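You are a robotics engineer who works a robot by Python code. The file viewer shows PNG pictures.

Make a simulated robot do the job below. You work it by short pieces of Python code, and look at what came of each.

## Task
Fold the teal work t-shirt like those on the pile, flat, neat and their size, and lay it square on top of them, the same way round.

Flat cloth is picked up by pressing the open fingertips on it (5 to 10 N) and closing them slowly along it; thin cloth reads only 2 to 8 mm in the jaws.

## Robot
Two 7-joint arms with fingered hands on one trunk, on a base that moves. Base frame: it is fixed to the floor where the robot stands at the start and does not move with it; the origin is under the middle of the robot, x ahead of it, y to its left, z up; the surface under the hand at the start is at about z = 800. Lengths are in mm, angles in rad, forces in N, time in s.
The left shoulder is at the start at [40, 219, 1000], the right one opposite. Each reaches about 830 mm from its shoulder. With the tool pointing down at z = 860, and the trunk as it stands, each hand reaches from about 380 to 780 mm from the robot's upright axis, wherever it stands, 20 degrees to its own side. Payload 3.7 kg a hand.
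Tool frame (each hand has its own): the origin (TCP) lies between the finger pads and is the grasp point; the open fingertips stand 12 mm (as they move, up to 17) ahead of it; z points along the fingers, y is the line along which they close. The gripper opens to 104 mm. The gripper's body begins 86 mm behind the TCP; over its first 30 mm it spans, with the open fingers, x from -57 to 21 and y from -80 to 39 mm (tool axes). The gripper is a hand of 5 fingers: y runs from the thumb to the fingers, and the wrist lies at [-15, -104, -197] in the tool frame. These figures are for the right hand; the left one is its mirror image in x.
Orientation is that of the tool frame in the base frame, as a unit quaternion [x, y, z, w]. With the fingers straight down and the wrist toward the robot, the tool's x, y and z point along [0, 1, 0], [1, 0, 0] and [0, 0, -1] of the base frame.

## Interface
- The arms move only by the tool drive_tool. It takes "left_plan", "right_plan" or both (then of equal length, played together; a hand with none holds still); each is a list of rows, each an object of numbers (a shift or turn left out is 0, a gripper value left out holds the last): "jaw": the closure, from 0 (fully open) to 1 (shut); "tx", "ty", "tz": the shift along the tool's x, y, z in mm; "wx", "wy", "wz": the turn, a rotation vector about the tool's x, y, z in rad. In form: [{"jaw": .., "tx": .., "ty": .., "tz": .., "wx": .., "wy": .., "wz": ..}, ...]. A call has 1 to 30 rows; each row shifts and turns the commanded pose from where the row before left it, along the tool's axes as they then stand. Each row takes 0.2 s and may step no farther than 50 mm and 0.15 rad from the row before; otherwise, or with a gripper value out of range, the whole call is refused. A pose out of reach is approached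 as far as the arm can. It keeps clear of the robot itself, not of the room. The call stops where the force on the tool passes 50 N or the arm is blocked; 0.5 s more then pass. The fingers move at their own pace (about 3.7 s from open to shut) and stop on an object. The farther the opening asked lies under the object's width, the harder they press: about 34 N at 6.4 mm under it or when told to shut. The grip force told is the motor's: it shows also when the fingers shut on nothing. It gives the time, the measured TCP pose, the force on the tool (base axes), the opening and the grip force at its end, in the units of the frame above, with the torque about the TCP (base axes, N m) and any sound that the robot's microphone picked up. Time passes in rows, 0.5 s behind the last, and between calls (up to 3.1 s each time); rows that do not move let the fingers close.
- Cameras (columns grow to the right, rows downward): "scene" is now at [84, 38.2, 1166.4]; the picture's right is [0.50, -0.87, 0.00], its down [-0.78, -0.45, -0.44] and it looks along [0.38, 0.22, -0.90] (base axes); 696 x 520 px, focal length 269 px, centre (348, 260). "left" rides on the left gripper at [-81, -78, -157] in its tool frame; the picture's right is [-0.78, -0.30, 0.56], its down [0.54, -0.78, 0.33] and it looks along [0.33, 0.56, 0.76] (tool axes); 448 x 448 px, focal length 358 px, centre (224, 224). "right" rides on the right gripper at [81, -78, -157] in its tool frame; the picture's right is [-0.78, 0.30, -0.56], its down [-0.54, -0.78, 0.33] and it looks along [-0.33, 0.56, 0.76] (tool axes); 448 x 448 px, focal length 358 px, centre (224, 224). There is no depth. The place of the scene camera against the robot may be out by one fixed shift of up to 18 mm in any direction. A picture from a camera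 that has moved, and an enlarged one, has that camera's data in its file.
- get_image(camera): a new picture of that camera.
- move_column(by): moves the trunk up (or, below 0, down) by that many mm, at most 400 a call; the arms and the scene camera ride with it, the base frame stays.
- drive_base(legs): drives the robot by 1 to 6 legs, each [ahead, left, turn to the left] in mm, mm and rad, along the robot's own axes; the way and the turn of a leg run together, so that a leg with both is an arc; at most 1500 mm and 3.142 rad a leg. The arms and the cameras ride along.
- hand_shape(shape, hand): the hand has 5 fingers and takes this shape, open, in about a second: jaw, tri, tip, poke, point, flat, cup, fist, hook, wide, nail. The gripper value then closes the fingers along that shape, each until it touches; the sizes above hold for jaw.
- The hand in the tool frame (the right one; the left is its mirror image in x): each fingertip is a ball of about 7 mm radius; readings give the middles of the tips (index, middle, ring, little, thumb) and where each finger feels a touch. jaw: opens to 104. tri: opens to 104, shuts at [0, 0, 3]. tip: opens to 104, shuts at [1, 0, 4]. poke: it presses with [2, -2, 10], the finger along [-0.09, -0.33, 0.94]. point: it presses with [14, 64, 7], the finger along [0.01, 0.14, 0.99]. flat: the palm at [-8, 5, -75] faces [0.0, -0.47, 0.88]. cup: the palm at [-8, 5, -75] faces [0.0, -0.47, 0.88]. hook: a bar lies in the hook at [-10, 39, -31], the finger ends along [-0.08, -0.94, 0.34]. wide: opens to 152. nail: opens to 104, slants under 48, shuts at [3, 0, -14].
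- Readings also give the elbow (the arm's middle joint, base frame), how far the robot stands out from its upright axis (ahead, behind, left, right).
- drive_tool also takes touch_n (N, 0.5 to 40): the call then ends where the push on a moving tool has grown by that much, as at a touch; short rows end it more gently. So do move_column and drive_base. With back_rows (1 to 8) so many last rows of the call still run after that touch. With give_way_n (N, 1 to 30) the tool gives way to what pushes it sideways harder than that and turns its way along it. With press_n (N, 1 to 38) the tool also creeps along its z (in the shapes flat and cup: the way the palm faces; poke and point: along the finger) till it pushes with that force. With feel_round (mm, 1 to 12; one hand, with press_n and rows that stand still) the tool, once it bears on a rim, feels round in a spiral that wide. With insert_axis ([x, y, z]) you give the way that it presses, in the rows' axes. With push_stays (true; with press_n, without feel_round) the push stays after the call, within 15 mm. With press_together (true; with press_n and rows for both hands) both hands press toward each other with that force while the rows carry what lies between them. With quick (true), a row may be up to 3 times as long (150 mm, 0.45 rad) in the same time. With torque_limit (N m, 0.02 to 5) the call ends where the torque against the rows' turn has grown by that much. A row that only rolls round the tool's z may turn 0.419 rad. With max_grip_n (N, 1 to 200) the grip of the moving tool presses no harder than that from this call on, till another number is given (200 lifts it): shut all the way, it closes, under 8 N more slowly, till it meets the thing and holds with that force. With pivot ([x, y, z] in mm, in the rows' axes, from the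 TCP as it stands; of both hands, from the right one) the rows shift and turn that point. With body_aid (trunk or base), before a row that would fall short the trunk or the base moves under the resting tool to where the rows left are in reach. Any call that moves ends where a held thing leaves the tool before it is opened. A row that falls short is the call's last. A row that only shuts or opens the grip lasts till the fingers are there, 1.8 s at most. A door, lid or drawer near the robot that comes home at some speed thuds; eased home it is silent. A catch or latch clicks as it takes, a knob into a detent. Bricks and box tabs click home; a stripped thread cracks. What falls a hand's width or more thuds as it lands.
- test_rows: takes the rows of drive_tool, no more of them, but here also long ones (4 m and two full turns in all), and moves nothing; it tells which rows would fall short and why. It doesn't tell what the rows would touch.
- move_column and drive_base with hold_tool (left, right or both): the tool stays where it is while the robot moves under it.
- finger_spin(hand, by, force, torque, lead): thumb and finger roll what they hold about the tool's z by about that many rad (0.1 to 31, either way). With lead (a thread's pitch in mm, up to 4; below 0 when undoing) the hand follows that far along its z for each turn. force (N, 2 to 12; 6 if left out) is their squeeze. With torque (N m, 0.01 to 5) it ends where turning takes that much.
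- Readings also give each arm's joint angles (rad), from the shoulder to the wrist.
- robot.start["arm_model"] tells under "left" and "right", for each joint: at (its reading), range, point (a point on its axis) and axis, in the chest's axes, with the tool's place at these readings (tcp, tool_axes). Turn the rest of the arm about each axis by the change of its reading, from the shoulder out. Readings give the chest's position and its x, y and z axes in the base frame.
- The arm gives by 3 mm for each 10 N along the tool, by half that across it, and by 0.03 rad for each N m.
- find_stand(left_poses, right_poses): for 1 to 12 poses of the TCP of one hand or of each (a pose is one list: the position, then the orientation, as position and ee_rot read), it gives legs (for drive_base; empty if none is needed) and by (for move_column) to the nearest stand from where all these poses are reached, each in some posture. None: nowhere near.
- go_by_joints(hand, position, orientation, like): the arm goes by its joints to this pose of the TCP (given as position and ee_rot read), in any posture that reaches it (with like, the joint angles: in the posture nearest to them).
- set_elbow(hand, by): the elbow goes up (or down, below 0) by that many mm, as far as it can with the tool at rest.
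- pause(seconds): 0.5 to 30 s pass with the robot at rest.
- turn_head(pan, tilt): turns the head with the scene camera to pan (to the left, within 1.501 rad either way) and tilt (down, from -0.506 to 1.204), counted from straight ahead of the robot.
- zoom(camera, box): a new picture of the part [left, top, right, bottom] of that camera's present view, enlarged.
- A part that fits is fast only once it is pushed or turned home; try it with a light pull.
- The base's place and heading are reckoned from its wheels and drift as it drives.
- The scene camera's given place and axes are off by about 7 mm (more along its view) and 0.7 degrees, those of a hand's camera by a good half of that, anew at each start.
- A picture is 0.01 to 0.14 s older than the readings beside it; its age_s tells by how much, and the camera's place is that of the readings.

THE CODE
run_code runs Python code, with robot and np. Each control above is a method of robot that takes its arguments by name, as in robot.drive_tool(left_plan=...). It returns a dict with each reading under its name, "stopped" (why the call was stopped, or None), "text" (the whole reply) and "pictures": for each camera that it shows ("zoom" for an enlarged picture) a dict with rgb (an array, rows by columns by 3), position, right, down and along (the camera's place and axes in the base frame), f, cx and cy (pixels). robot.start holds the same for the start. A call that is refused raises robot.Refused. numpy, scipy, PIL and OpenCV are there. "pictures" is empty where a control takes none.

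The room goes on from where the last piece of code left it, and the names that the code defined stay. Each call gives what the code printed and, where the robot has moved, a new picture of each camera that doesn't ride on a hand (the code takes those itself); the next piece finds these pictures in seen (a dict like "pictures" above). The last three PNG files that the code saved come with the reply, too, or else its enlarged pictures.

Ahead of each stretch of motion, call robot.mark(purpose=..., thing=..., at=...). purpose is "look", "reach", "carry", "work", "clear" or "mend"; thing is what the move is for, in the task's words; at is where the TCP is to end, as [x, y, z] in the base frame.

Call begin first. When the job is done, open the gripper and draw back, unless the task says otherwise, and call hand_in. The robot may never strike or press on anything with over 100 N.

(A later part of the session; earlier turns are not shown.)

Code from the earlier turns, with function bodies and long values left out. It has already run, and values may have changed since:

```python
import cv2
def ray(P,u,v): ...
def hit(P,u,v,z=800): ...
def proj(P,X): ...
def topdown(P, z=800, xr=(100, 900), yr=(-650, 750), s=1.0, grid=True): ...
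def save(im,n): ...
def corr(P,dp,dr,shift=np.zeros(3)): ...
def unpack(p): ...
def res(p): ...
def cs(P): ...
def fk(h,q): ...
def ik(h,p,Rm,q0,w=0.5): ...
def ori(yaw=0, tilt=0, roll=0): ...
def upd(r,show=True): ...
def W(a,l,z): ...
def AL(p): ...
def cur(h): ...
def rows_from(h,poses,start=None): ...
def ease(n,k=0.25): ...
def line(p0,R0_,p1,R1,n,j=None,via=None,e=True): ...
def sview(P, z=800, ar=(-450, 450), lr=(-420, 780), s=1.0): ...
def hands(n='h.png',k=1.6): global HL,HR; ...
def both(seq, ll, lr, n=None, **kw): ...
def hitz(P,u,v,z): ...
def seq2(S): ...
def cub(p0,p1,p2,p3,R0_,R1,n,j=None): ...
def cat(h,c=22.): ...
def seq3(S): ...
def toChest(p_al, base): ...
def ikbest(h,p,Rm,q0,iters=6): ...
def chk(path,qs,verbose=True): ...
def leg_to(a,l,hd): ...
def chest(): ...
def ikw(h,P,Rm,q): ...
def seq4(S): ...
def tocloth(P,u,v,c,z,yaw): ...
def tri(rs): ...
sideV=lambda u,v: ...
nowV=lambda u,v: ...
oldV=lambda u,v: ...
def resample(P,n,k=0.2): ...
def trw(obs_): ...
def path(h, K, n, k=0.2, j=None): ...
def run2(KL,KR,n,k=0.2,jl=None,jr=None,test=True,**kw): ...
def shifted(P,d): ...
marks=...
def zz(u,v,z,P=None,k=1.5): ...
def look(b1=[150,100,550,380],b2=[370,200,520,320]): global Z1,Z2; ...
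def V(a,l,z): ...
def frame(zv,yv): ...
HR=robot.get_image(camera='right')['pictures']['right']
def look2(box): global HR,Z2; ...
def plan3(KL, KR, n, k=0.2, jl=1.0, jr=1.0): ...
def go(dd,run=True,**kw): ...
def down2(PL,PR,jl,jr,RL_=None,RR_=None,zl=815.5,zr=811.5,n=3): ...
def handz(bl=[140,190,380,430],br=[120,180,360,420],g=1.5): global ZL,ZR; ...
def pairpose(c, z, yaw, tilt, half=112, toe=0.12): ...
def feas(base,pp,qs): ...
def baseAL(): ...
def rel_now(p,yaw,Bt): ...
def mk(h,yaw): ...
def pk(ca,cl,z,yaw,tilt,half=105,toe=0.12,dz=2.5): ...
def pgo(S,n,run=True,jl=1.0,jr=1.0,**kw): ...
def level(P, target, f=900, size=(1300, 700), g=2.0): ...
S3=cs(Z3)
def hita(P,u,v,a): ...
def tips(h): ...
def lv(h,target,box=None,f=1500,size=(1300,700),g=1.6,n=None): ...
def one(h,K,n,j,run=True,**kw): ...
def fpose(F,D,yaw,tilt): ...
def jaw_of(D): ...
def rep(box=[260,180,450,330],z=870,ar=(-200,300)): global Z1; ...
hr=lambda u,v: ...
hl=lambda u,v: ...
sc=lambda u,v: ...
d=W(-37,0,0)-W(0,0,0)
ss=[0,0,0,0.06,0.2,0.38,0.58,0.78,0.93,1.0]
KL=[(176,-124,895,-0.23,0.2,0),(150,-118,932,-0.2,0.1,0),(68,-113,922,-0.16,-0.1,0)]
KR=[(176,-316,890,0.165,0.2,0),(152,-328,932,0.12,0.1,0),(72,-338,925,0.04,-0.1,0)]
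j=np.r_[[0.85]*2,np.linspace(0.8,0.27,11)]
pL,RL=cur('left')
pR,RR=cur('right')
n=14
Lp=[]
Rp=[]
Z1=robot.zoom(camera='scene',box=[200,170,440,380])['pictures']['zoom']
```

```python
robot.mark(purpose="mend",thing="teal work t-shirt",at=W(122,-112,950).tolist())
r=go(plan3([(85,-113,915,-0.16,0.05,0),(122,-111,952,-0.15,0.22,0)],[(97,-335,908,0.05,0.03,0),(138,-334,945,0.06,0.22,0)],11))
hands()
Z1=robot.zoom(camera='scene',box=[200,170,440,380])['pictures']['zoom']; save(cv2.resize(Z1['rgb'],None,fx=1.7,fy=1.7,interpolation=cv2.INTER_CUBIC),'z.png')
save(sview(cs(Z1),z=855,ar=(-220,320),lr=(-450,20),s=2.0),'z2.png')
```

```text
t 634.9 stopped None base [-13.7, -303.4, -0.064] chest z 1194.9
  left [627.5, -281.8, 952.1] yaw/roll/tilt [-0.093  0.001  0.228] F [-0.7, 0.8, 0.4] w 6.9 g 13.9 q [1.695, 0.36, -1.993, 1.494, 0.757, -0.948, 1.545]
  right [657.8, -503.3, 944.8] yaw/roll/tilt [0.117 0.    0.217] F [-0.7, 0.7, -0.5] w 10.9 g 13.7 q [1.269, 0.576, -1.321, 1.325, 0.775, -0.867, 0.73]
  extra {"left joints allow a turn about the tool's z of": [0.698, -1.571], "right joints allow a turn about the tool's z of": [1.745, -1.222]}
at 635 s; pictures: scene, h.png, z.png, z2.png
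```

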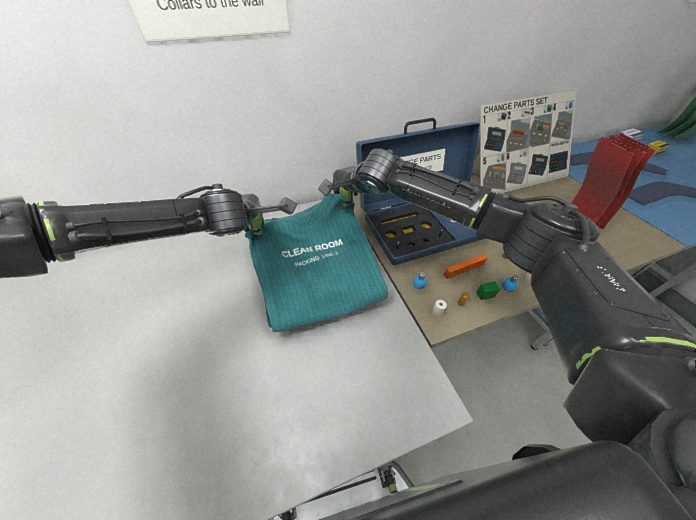

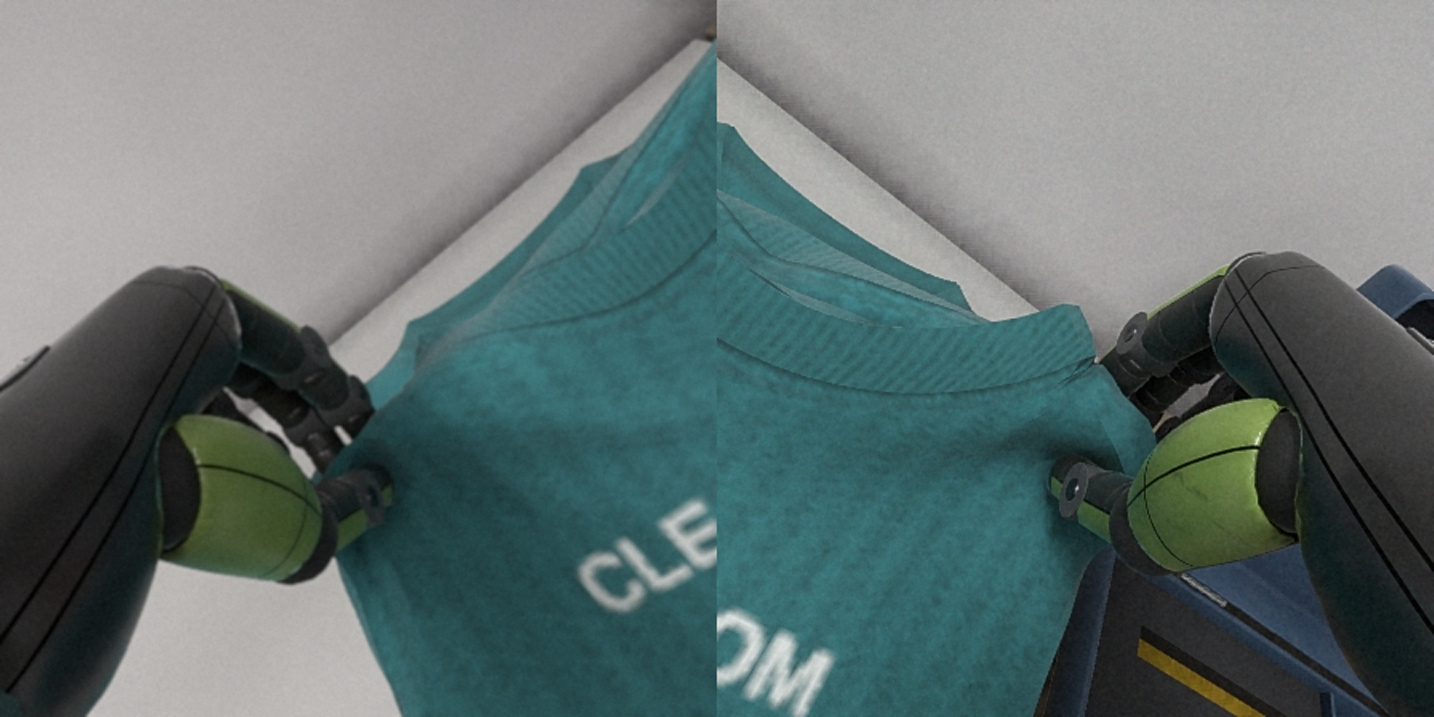

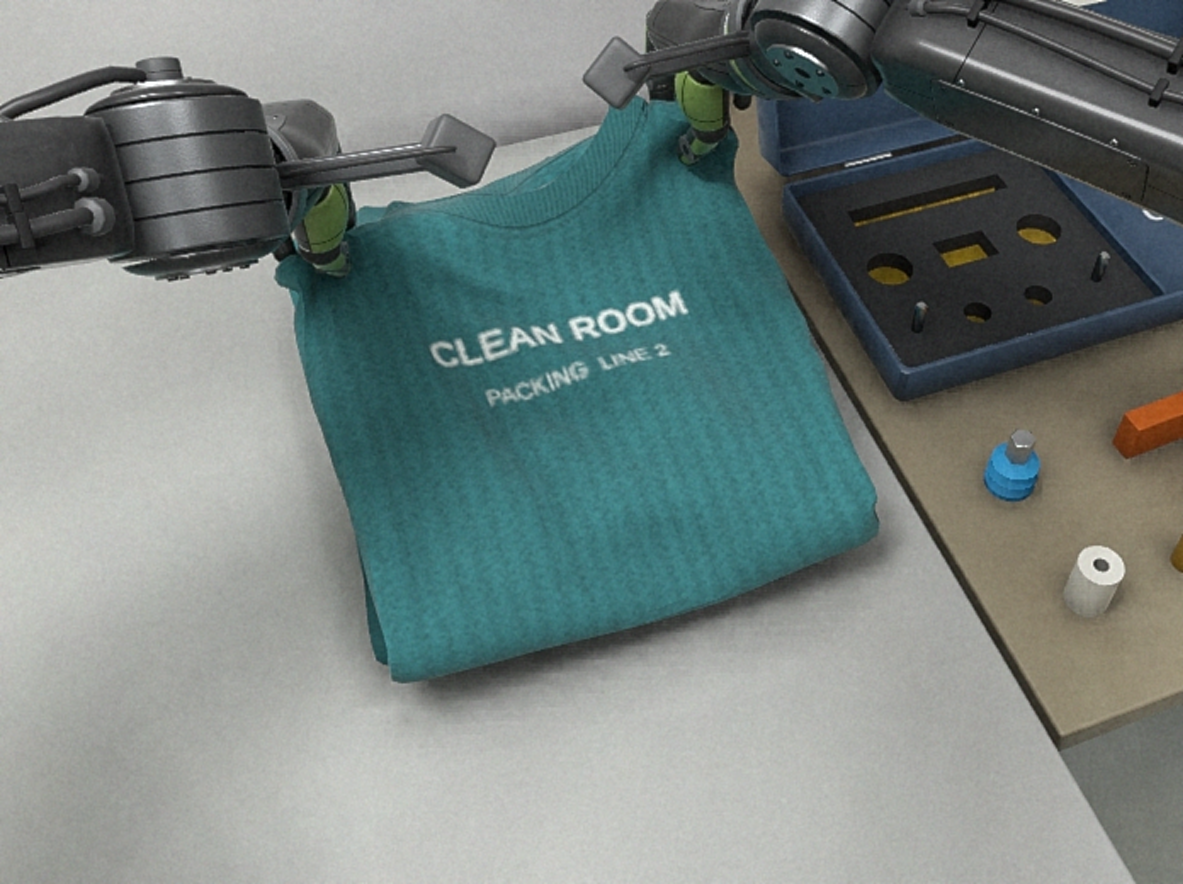

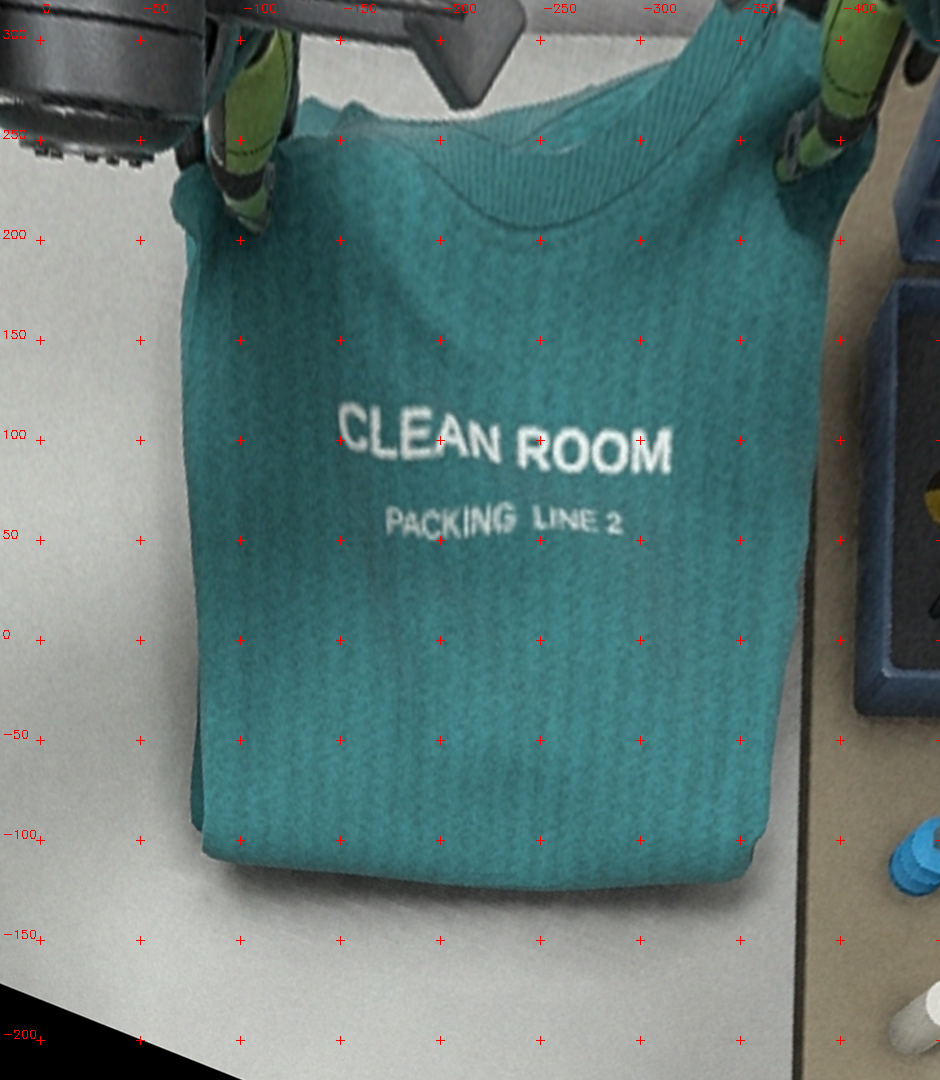

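```python
robot.mark(purpose="mend",thing="teal work t-shirt",at=W(76,-111,890).tolist())
r=go(plan3([(120,-111,932,-0.15,0.22,0),(100,-111,907,-0.15,0.25,0),(76,-111,891,-0.15,0.3,0)],[(136,-334,925,0.06,0.22,0),(116,-334,900,0.06,0.25,0),(92,-334,884,0.06,0.3,0)],10))
hands()
Z1=robot.zoom(camera='scene',box=[200,170,440,380])['pictures']['zoom']; save(cv2.resize(Z1['rgb'],None,fx=1.7,fy=1.7,interpolation=cv2.INTER_CUBIC),'z.png')
```

```text
t 637.9 stopped None base [-13.7, -303.4, -0.064] chest z 1194.4
  left [581.7, -284.7, 892.4] yaw/roll/tilt [-0.093 -0.002  0.297] F [1.4, 0.1, 4.3] w 6.7 g 14.1 q [1.562, 0.384, -2.03, 1.658, 0.442, -1.066, 1.803]
  right [610.8, -507.0, 886.1] yaw/roll/tilt [ 0.118 -0.002  0.303] F [1.1, 0.9, 2.6] w 10.9 g 14.1 q [1.075, 0.695, -1.319, 1.545, 0.449, -0.794, 0.981]
  extra {"left joints allow a turn about the tool's z of": [2.618, -2.269], "right joints allow a turn about the tool's z of": [2.269, -0.524]}
at 639 s; pictures: scene, h.png, z.png
```

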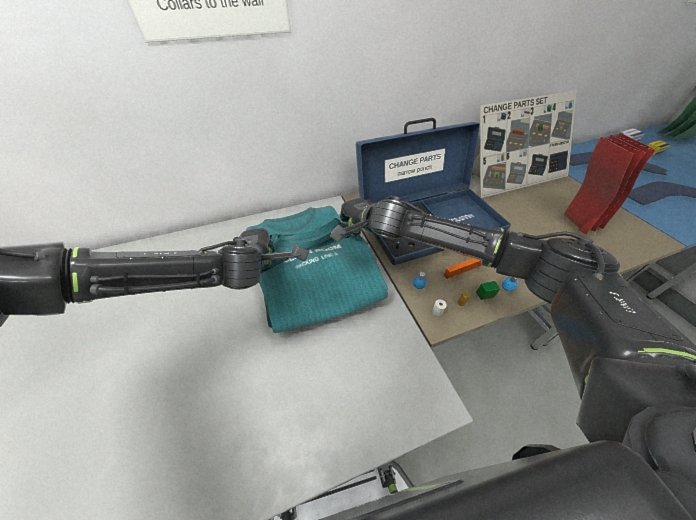

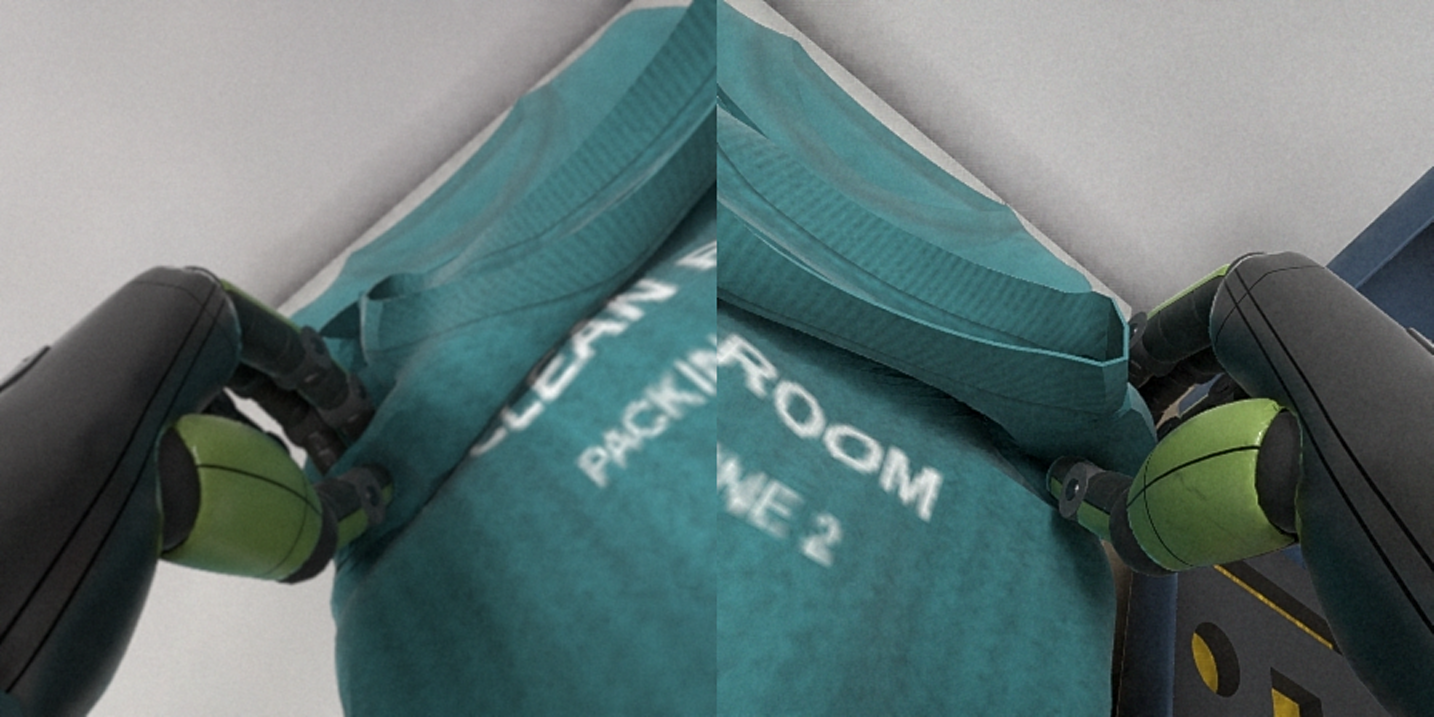

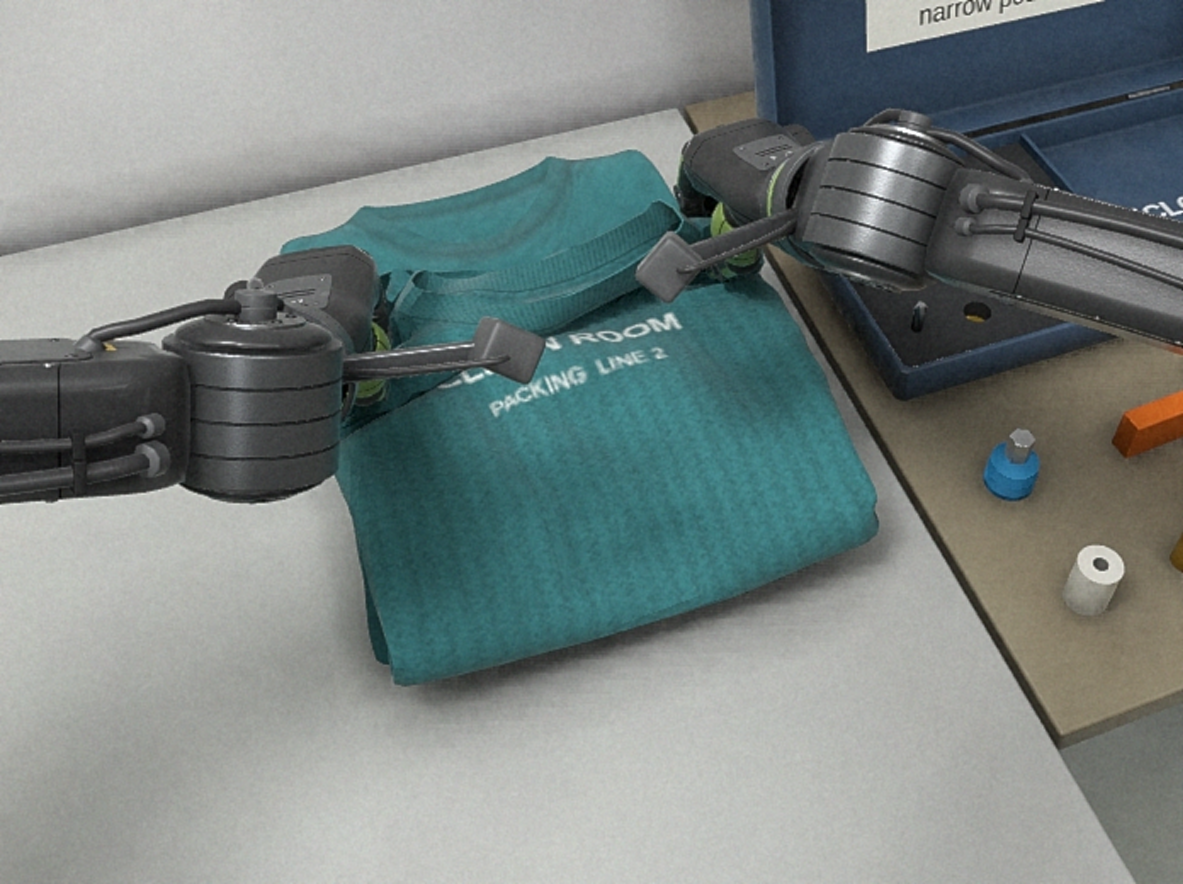

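```python
save(sview(cs(Z1),z=855,ar=(-220,320),lr=(-450,20),s=2.0),'z2.png')
print('L neck',hitz(cs(Z1),360/1.7,207/1.7,855),'R neck',hitz(cs(Z1),548/1.7,157/1.7,855))
ZR=robot.zoom(camera='right',box=[0,0,280,280])['pictures']['zoom']
ZL=robot.zoom(camera='left',box=[168,0,448,280])['pictures']['zoom']
save(cv2.resize(np.clip(np.hstack([ZL['rgb'],ZR['rgb']]).astype(float)*1.5,0,255).astype(np.uint8),None,fx=1.8,fy=1.8,interpolation=cv2.INTER_CUBIC),'h.png')
Z2=robot.zoom(camera='scene',box=[250,195,350,270])['pictures']['zoom']; save(cv2.resize(np.clip(Z2['rgb']*1.4,0,255).astype(np.uint8),None,fx=1.8,fy=1.8,interpolation=cv2.INTER_CUBIC),'z.png')
```

```text
L neck [ 272. -132.  855.] R neck [ 277. -275.  855.]
at 639 s; pictures: z2.png, h.png, z.png
```

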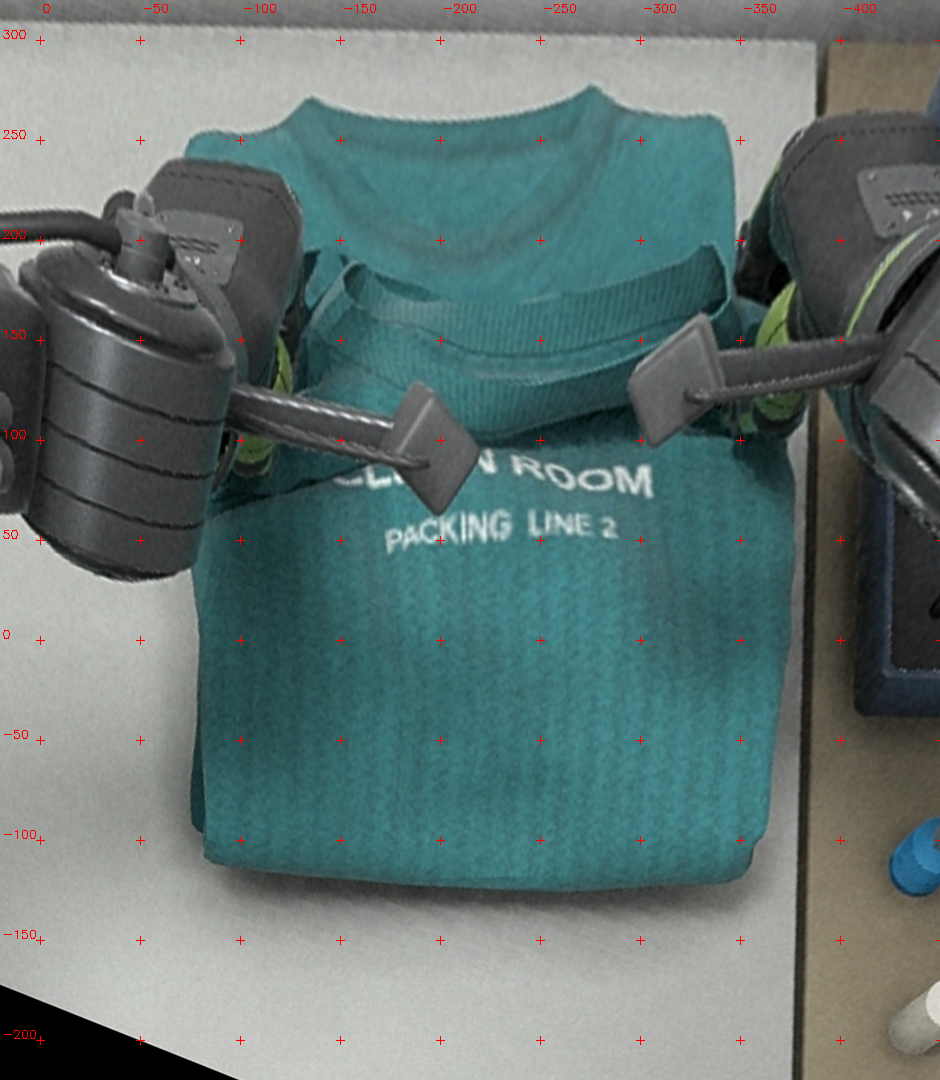

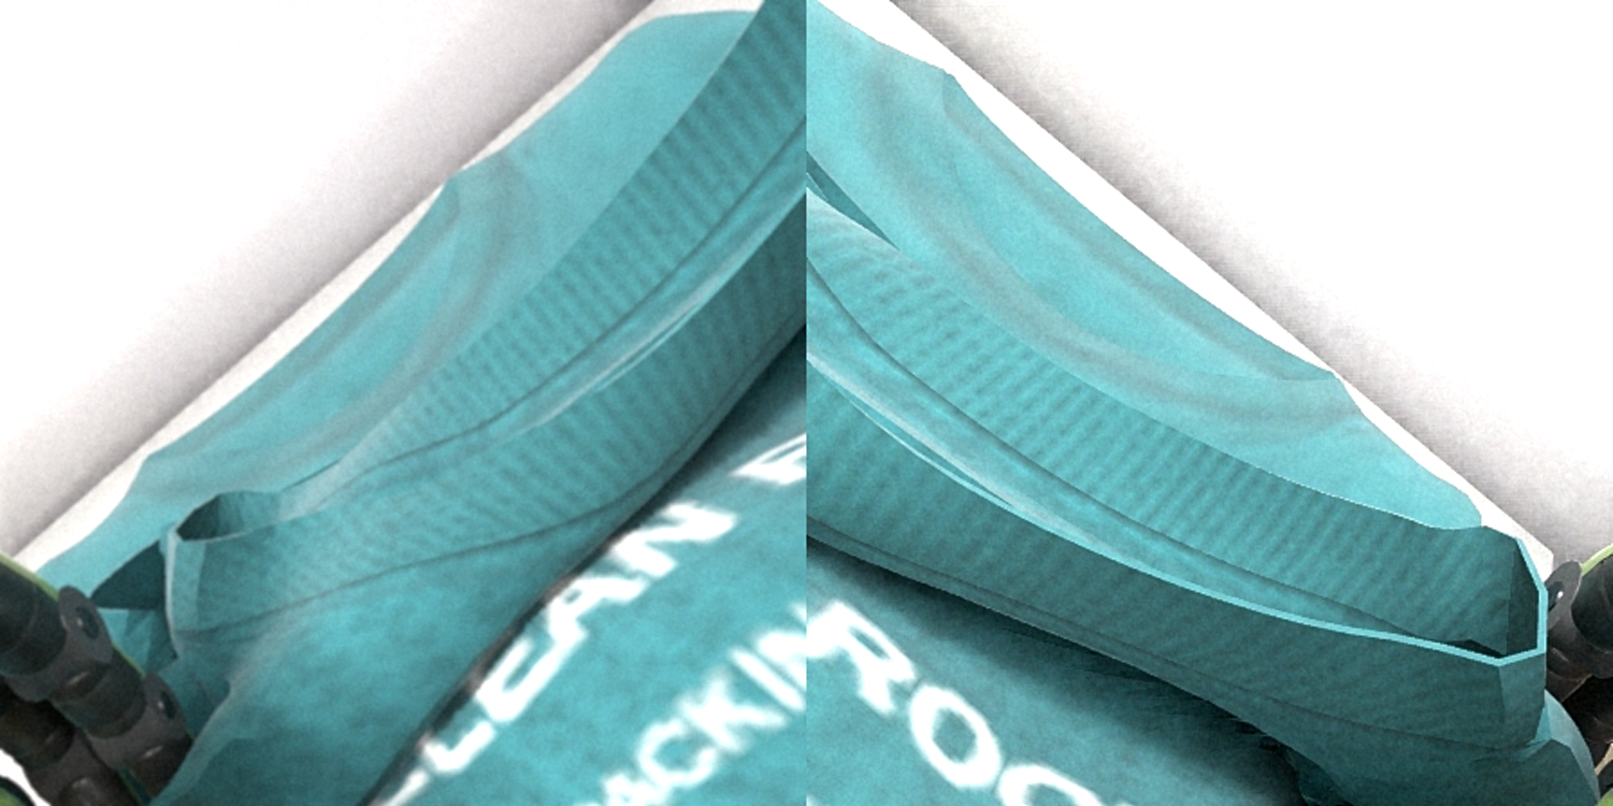

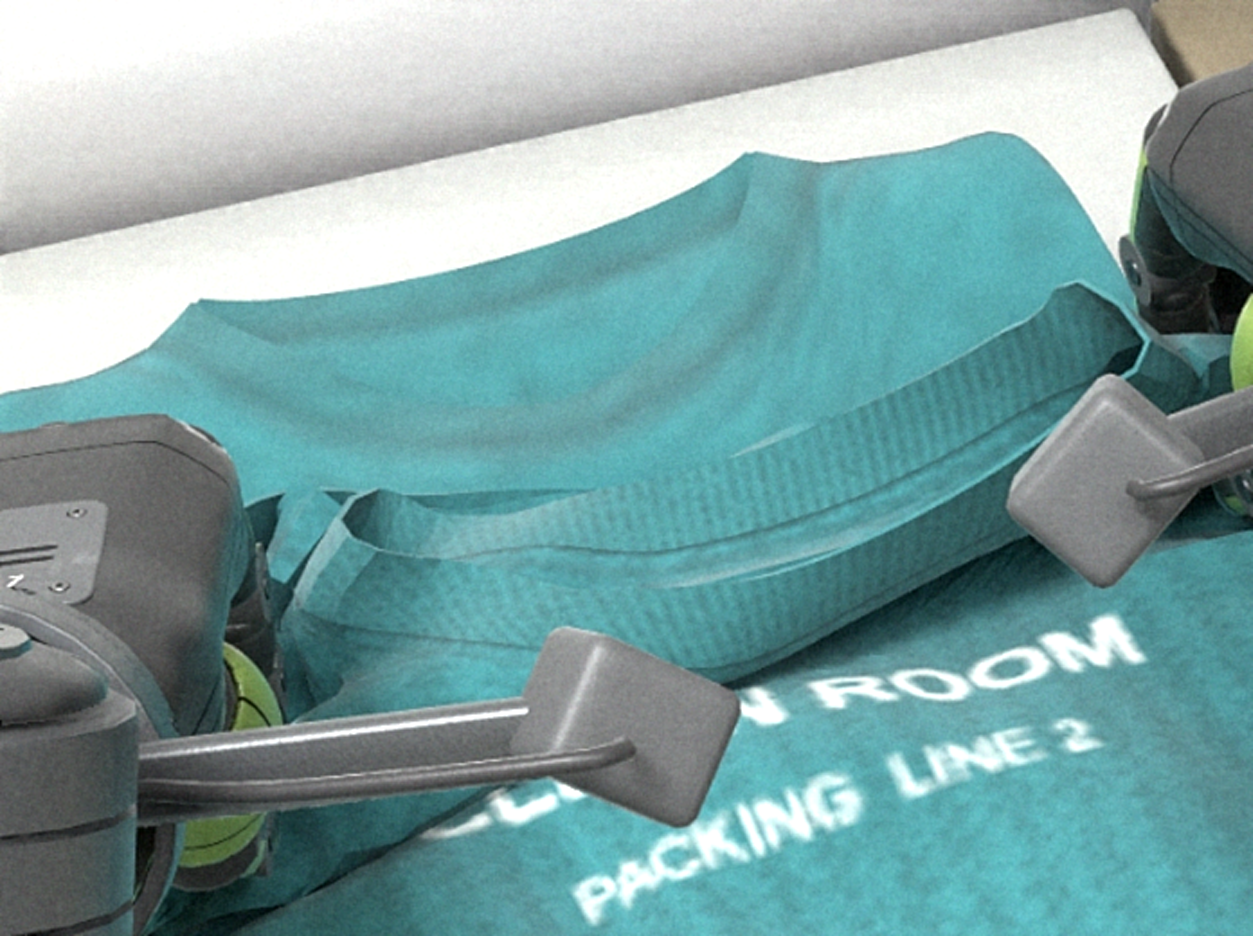

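```python
robot.mark(purpose="mend",thing="teal work t-shirt",at=W(140,-99,896).tolist())
r=go(plan3([(98,-107,899,-0.13,0.33,0),(140,-99,897,-0.09,0.4,0)],[(119,-330,892,0.08,0.33,0),(166,-322,890,0.12,0.4,0)],10))
def rep2():
    global Z1,Z2
    hands()
    Z1=robot.zoom(camera='scene',box=[200,170,440,380])['pictures']['zoom']; save(cv2.resize(Z1['rgb'],None,fx=1.7,fy=1.7,interpolation=cv2.INTER_CUBIC),'z.png')
    save(sview(cs(Z1),z=855,ar=(-180,360),lr=(-450,20),s=2.0),'z2.png')
rep2()
```

```text
t 641.2 stopped None base [-13.7, -303.4, -0.064] chest z 1195.0
  left [644.2, -268.6, 895.3] yaw/roll/tilt [-0.032 -0.002  0.393] F [-1.4, 0.6, 1.3] w 6.7 g 14.7 q [1.534, 0.34, -2.042, 1.445, 0.368, -0.983, 1.834]
  right [684.0, -489.3, 887.6] yaw/roll/tilt [0.178 0.    0.399] F [-1.3, 0.5, -0.3] w 10.9 g 14.2 q [1.129, 0.518, -1.34, 1.194, 0.48, -0.55, 0.873]
  extra {"left joints allow a turn about the tool's z of": [2.094, -1.745], "right joints allow a turn about the tool's z of": [1.745, -0.175]}
at 641 s; pictures: scene, h.png, z.png, z2.png
```

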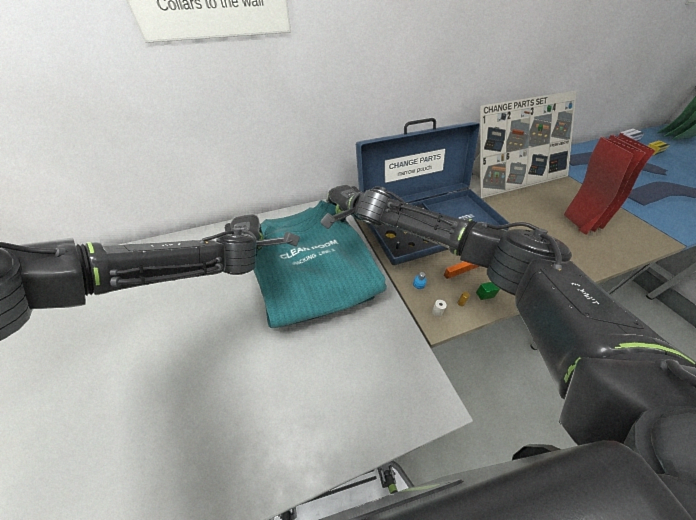

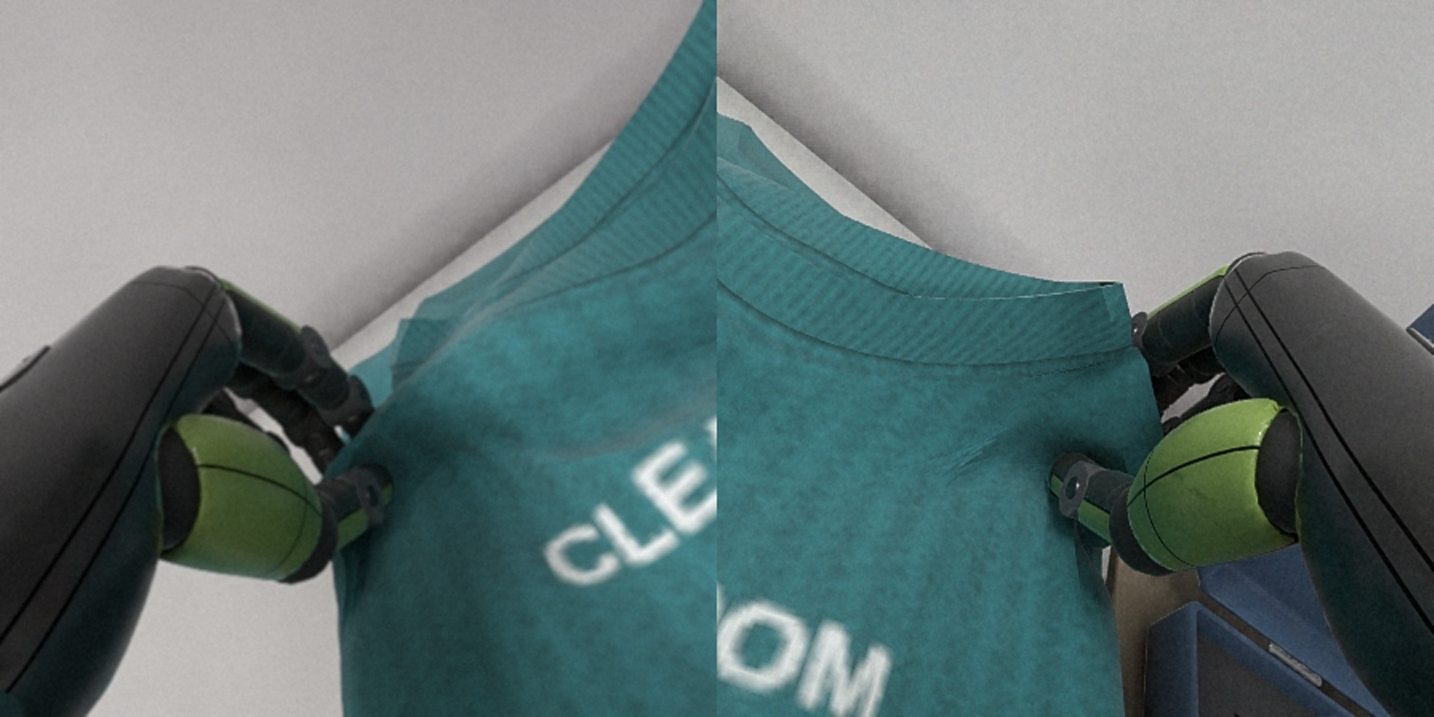

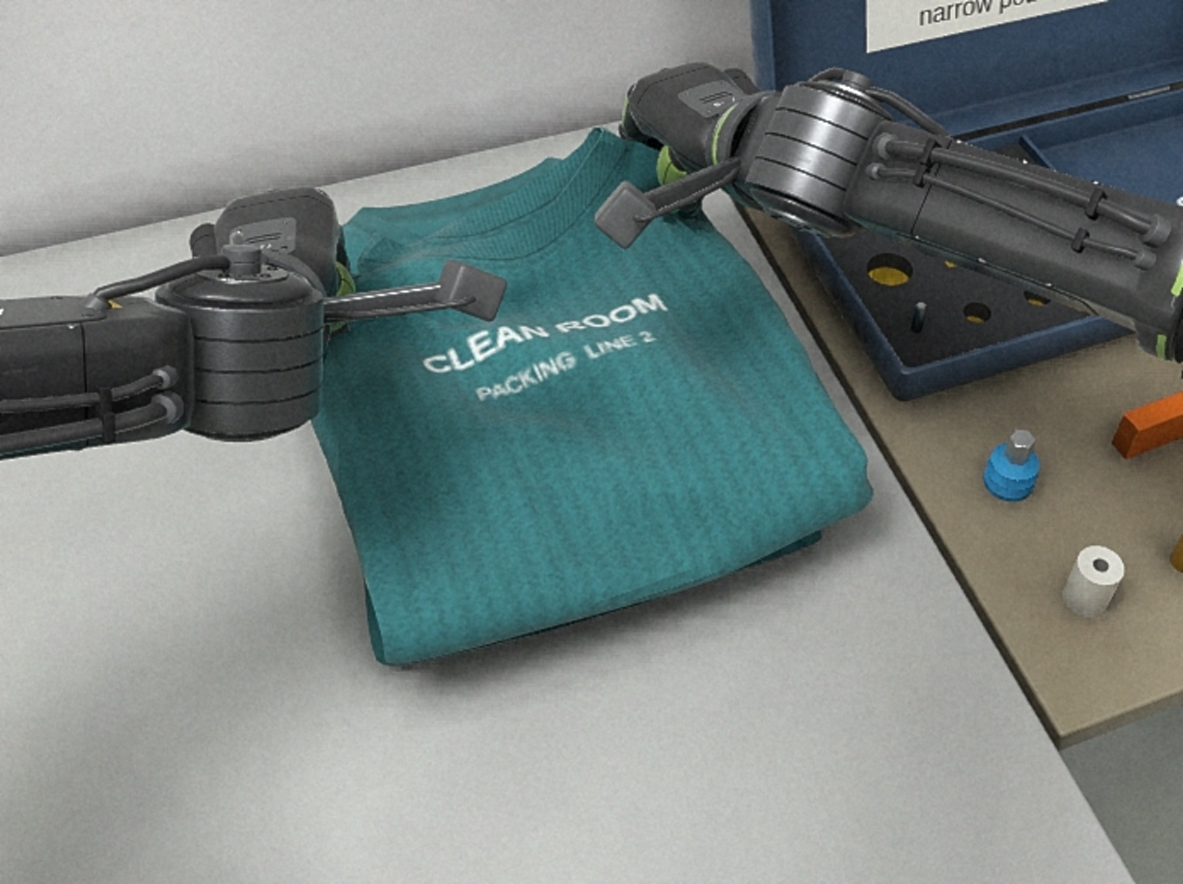

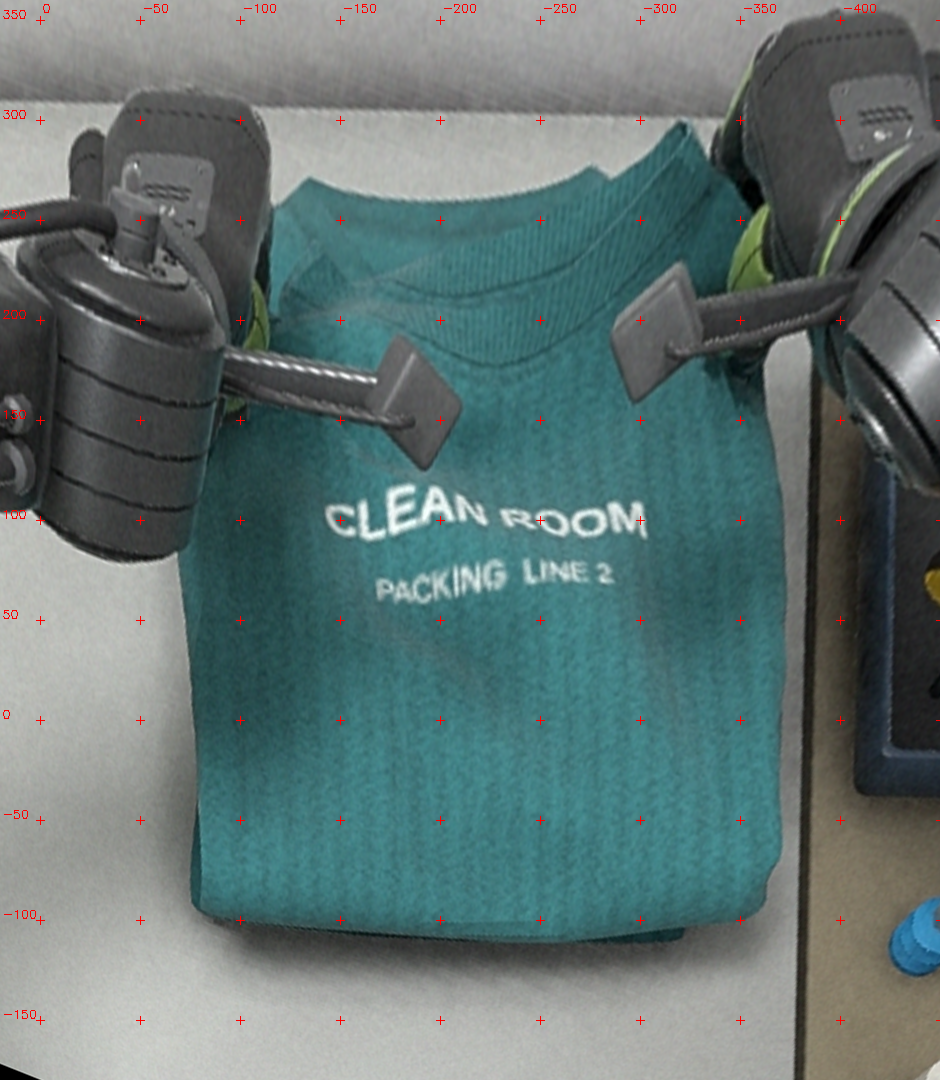

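```python
Z2=robot.zoom(camera='scene',box=[255,255,400,345])['pictures']['zoom']; save(cv2.resize(np.clip(Z2['rgb']*1.6,0,255).astype(np.uint8),None,fx=2,fy=2,interpolation=cv2.INTER_CUBIC),'z.png')
print('old bottom',hitz(S3,120/2,865/2,806),hitz(S3,1082/2,710/2,806),'old top',hitz(S3,132/2,790/2,852),hitz(S3,1130/2,607/2,852))
print('new bottom',hitz(cs(Z1),378/1.7,660/1.7,806),hitz(cs(Z1),822/1.7,540/1.7,806))
print('nose',hitz(cs(Z1),388/1.7,660/1.7,860),hitz(cs(Z1),871/1.7,497/1.7,860))
print(AL(cs(Z1)['position']),cs(Z1)['position'][2])
```

```text
old bottom [-97. -68. 806.] [-120. -334.  806.] old top [-105.  -77.  852.] [-120. -341.  852.]
new bottom [-62. -71. 806.] [ -82. -338.  806.]
nose [-96. -82. 860.] [ -97. -357.  860.]
[-411.671 -134.318] 1389.7959577769916
at 641 s; pictures: z.png
```

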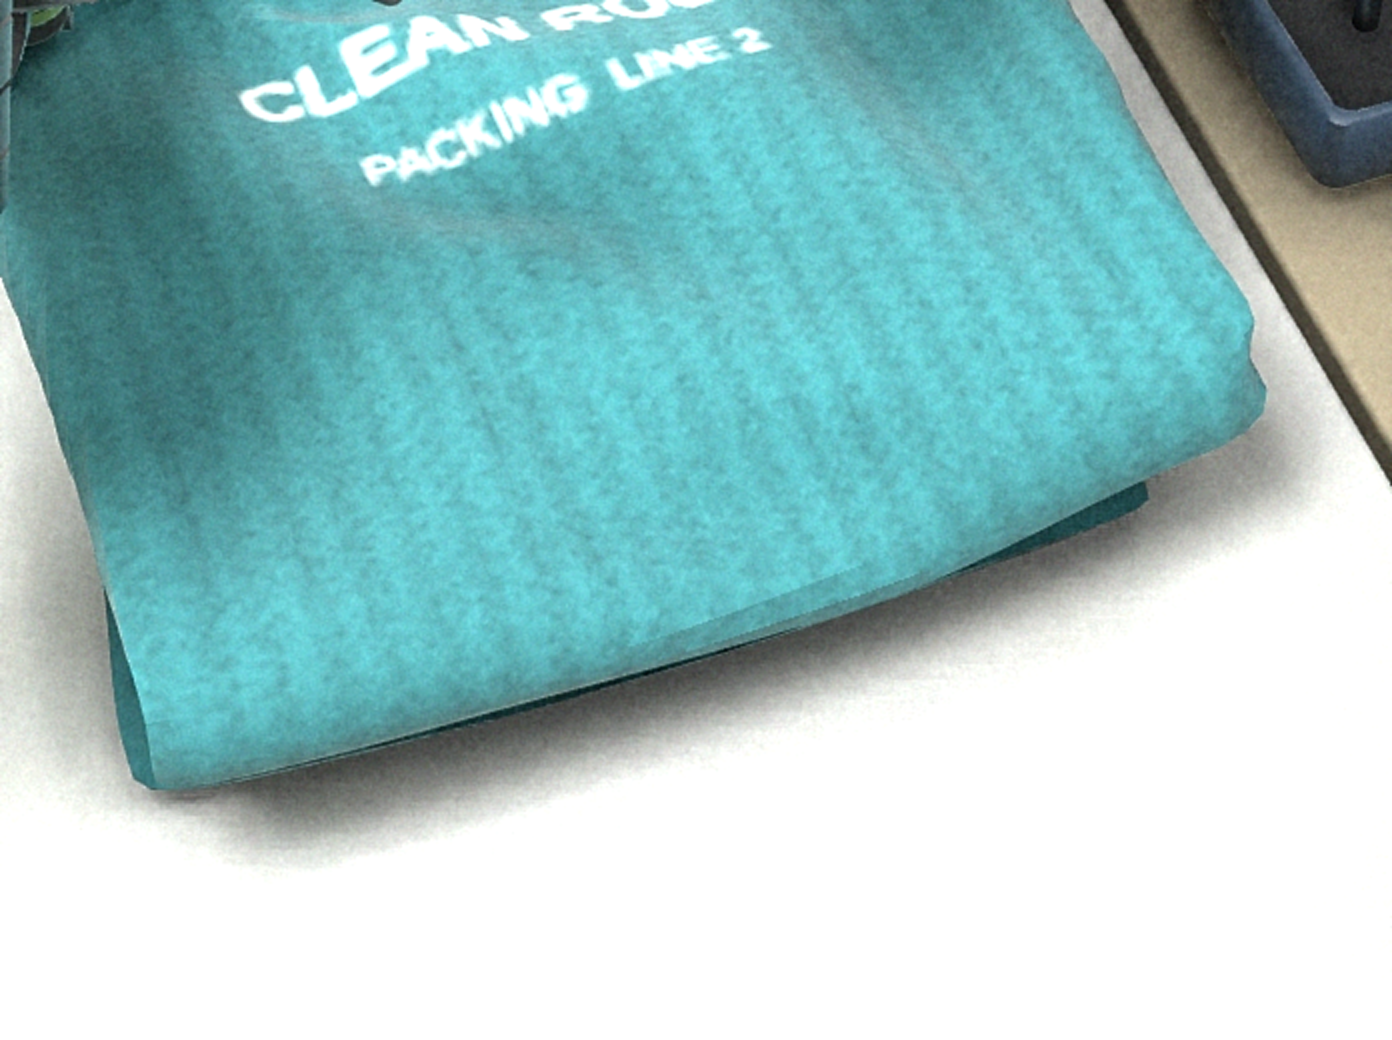

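```python
robot.mark(purpose="mend",thing="teal work t-shirt",at=W(170,-95,897).tolist())
r=go(plan3([(170,-95,897,-0.09,0.35,0)],[(199,-318,890,0.12,0.38,0)],7))
rep2()
for t_ in(0.0,0.1,0.2):
    dd=plan3([(205,-98,888,-0.09,t_,0)],[(234,-314,881,0.12,t_,0)],10,jl=0.3,jr=0.3); print(t_); go(dd,run=False)
```

```text
t 643.1 stopped None base [-13.7, -303.4, -0.064] chest z 1195.0
  left [676.1, -263.0, 897.0] yaw/roll/tilt [-0.032 -0.     0.355] F [-0.8, 0.8, 1.0] w 6.7 g 14.0 q [1.532, 0.305, -2.025, 1.283, 0.476, -0.866, 1.717]
  right [717.9, -484.8, 889.8] yaw/roll/tilt [ 0.18 -0.    0.38] F [-1.0, 0.8, -0.1] w 10.9 g 14.4 q [1.206, 0.401, -1.396, 0.956, 0.674, -0.468, 0.714]
  extra {"left joints allow a turn about the tool's z of": [1.745, -1.222], "right joints allow a turn about the tool's z of": [1.396, 0.0]}
0.0
max step 4.1 0.044 right hand would fall short: row 7, 8, 9 (row 7: the arm is stretched; short by 5.0 mm and 0.052 rad; no clear posture reaches the last pose from here; it does with the base 100.0 mm ahead and 0.0 to the left; with body_aid the robot looks for a place from which the rows are in reach)
left fingertips at the last pose, as now bent (base frame): [[723.0, -270.0, 884.0], [721.0, -253.0, 884.0], [717.0, -236.0, 888.0], [718.0, -222.0, 900.0], [705.0, -266.0, 887.0]]
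right fingertips at the last pose, as now bent (base frame): [[764.0, -470.0, 877.0], [766.0, -487.0, 877.0], [765.0, -504.0, 880.0], [770.0, -518.0, 893.0], [745.0, -477.0, 880.0]]
0.1
max step 4.1 0.033 right hand would fall short: row 8, 9 (row 8: the arm is stretched; short by 5.0 mm and 0.035 rad; no clear posture reaches the last pose from here; it does with the base 100.0 mm ahead and 0.0 to the left; with body_aid the robot looks for a place from which the rows are in reach)
left fingertips at the last pose, as now bent (base frame): [[723.0, -270.0, 886.0], [721.0, -253.0, 885.0], [716.0, -236.0, 889.0], [717.0, -222.0, 901.0], [705.0, -266.0, 887.0]]
right fingertips at the last pose, as now bent (base frame): [[764.0, -470.0, 878.0], [766.0, -487.0, 878.0], [765.0, -504.0, 880.0], [768.0, -519.0, 894.0], [745.0, -477.0, 879.0]]
0.2
max step 4.1 0.021 every row is in reach
at 643 s; pictures: scene, h.png, z.png, z2.png
```

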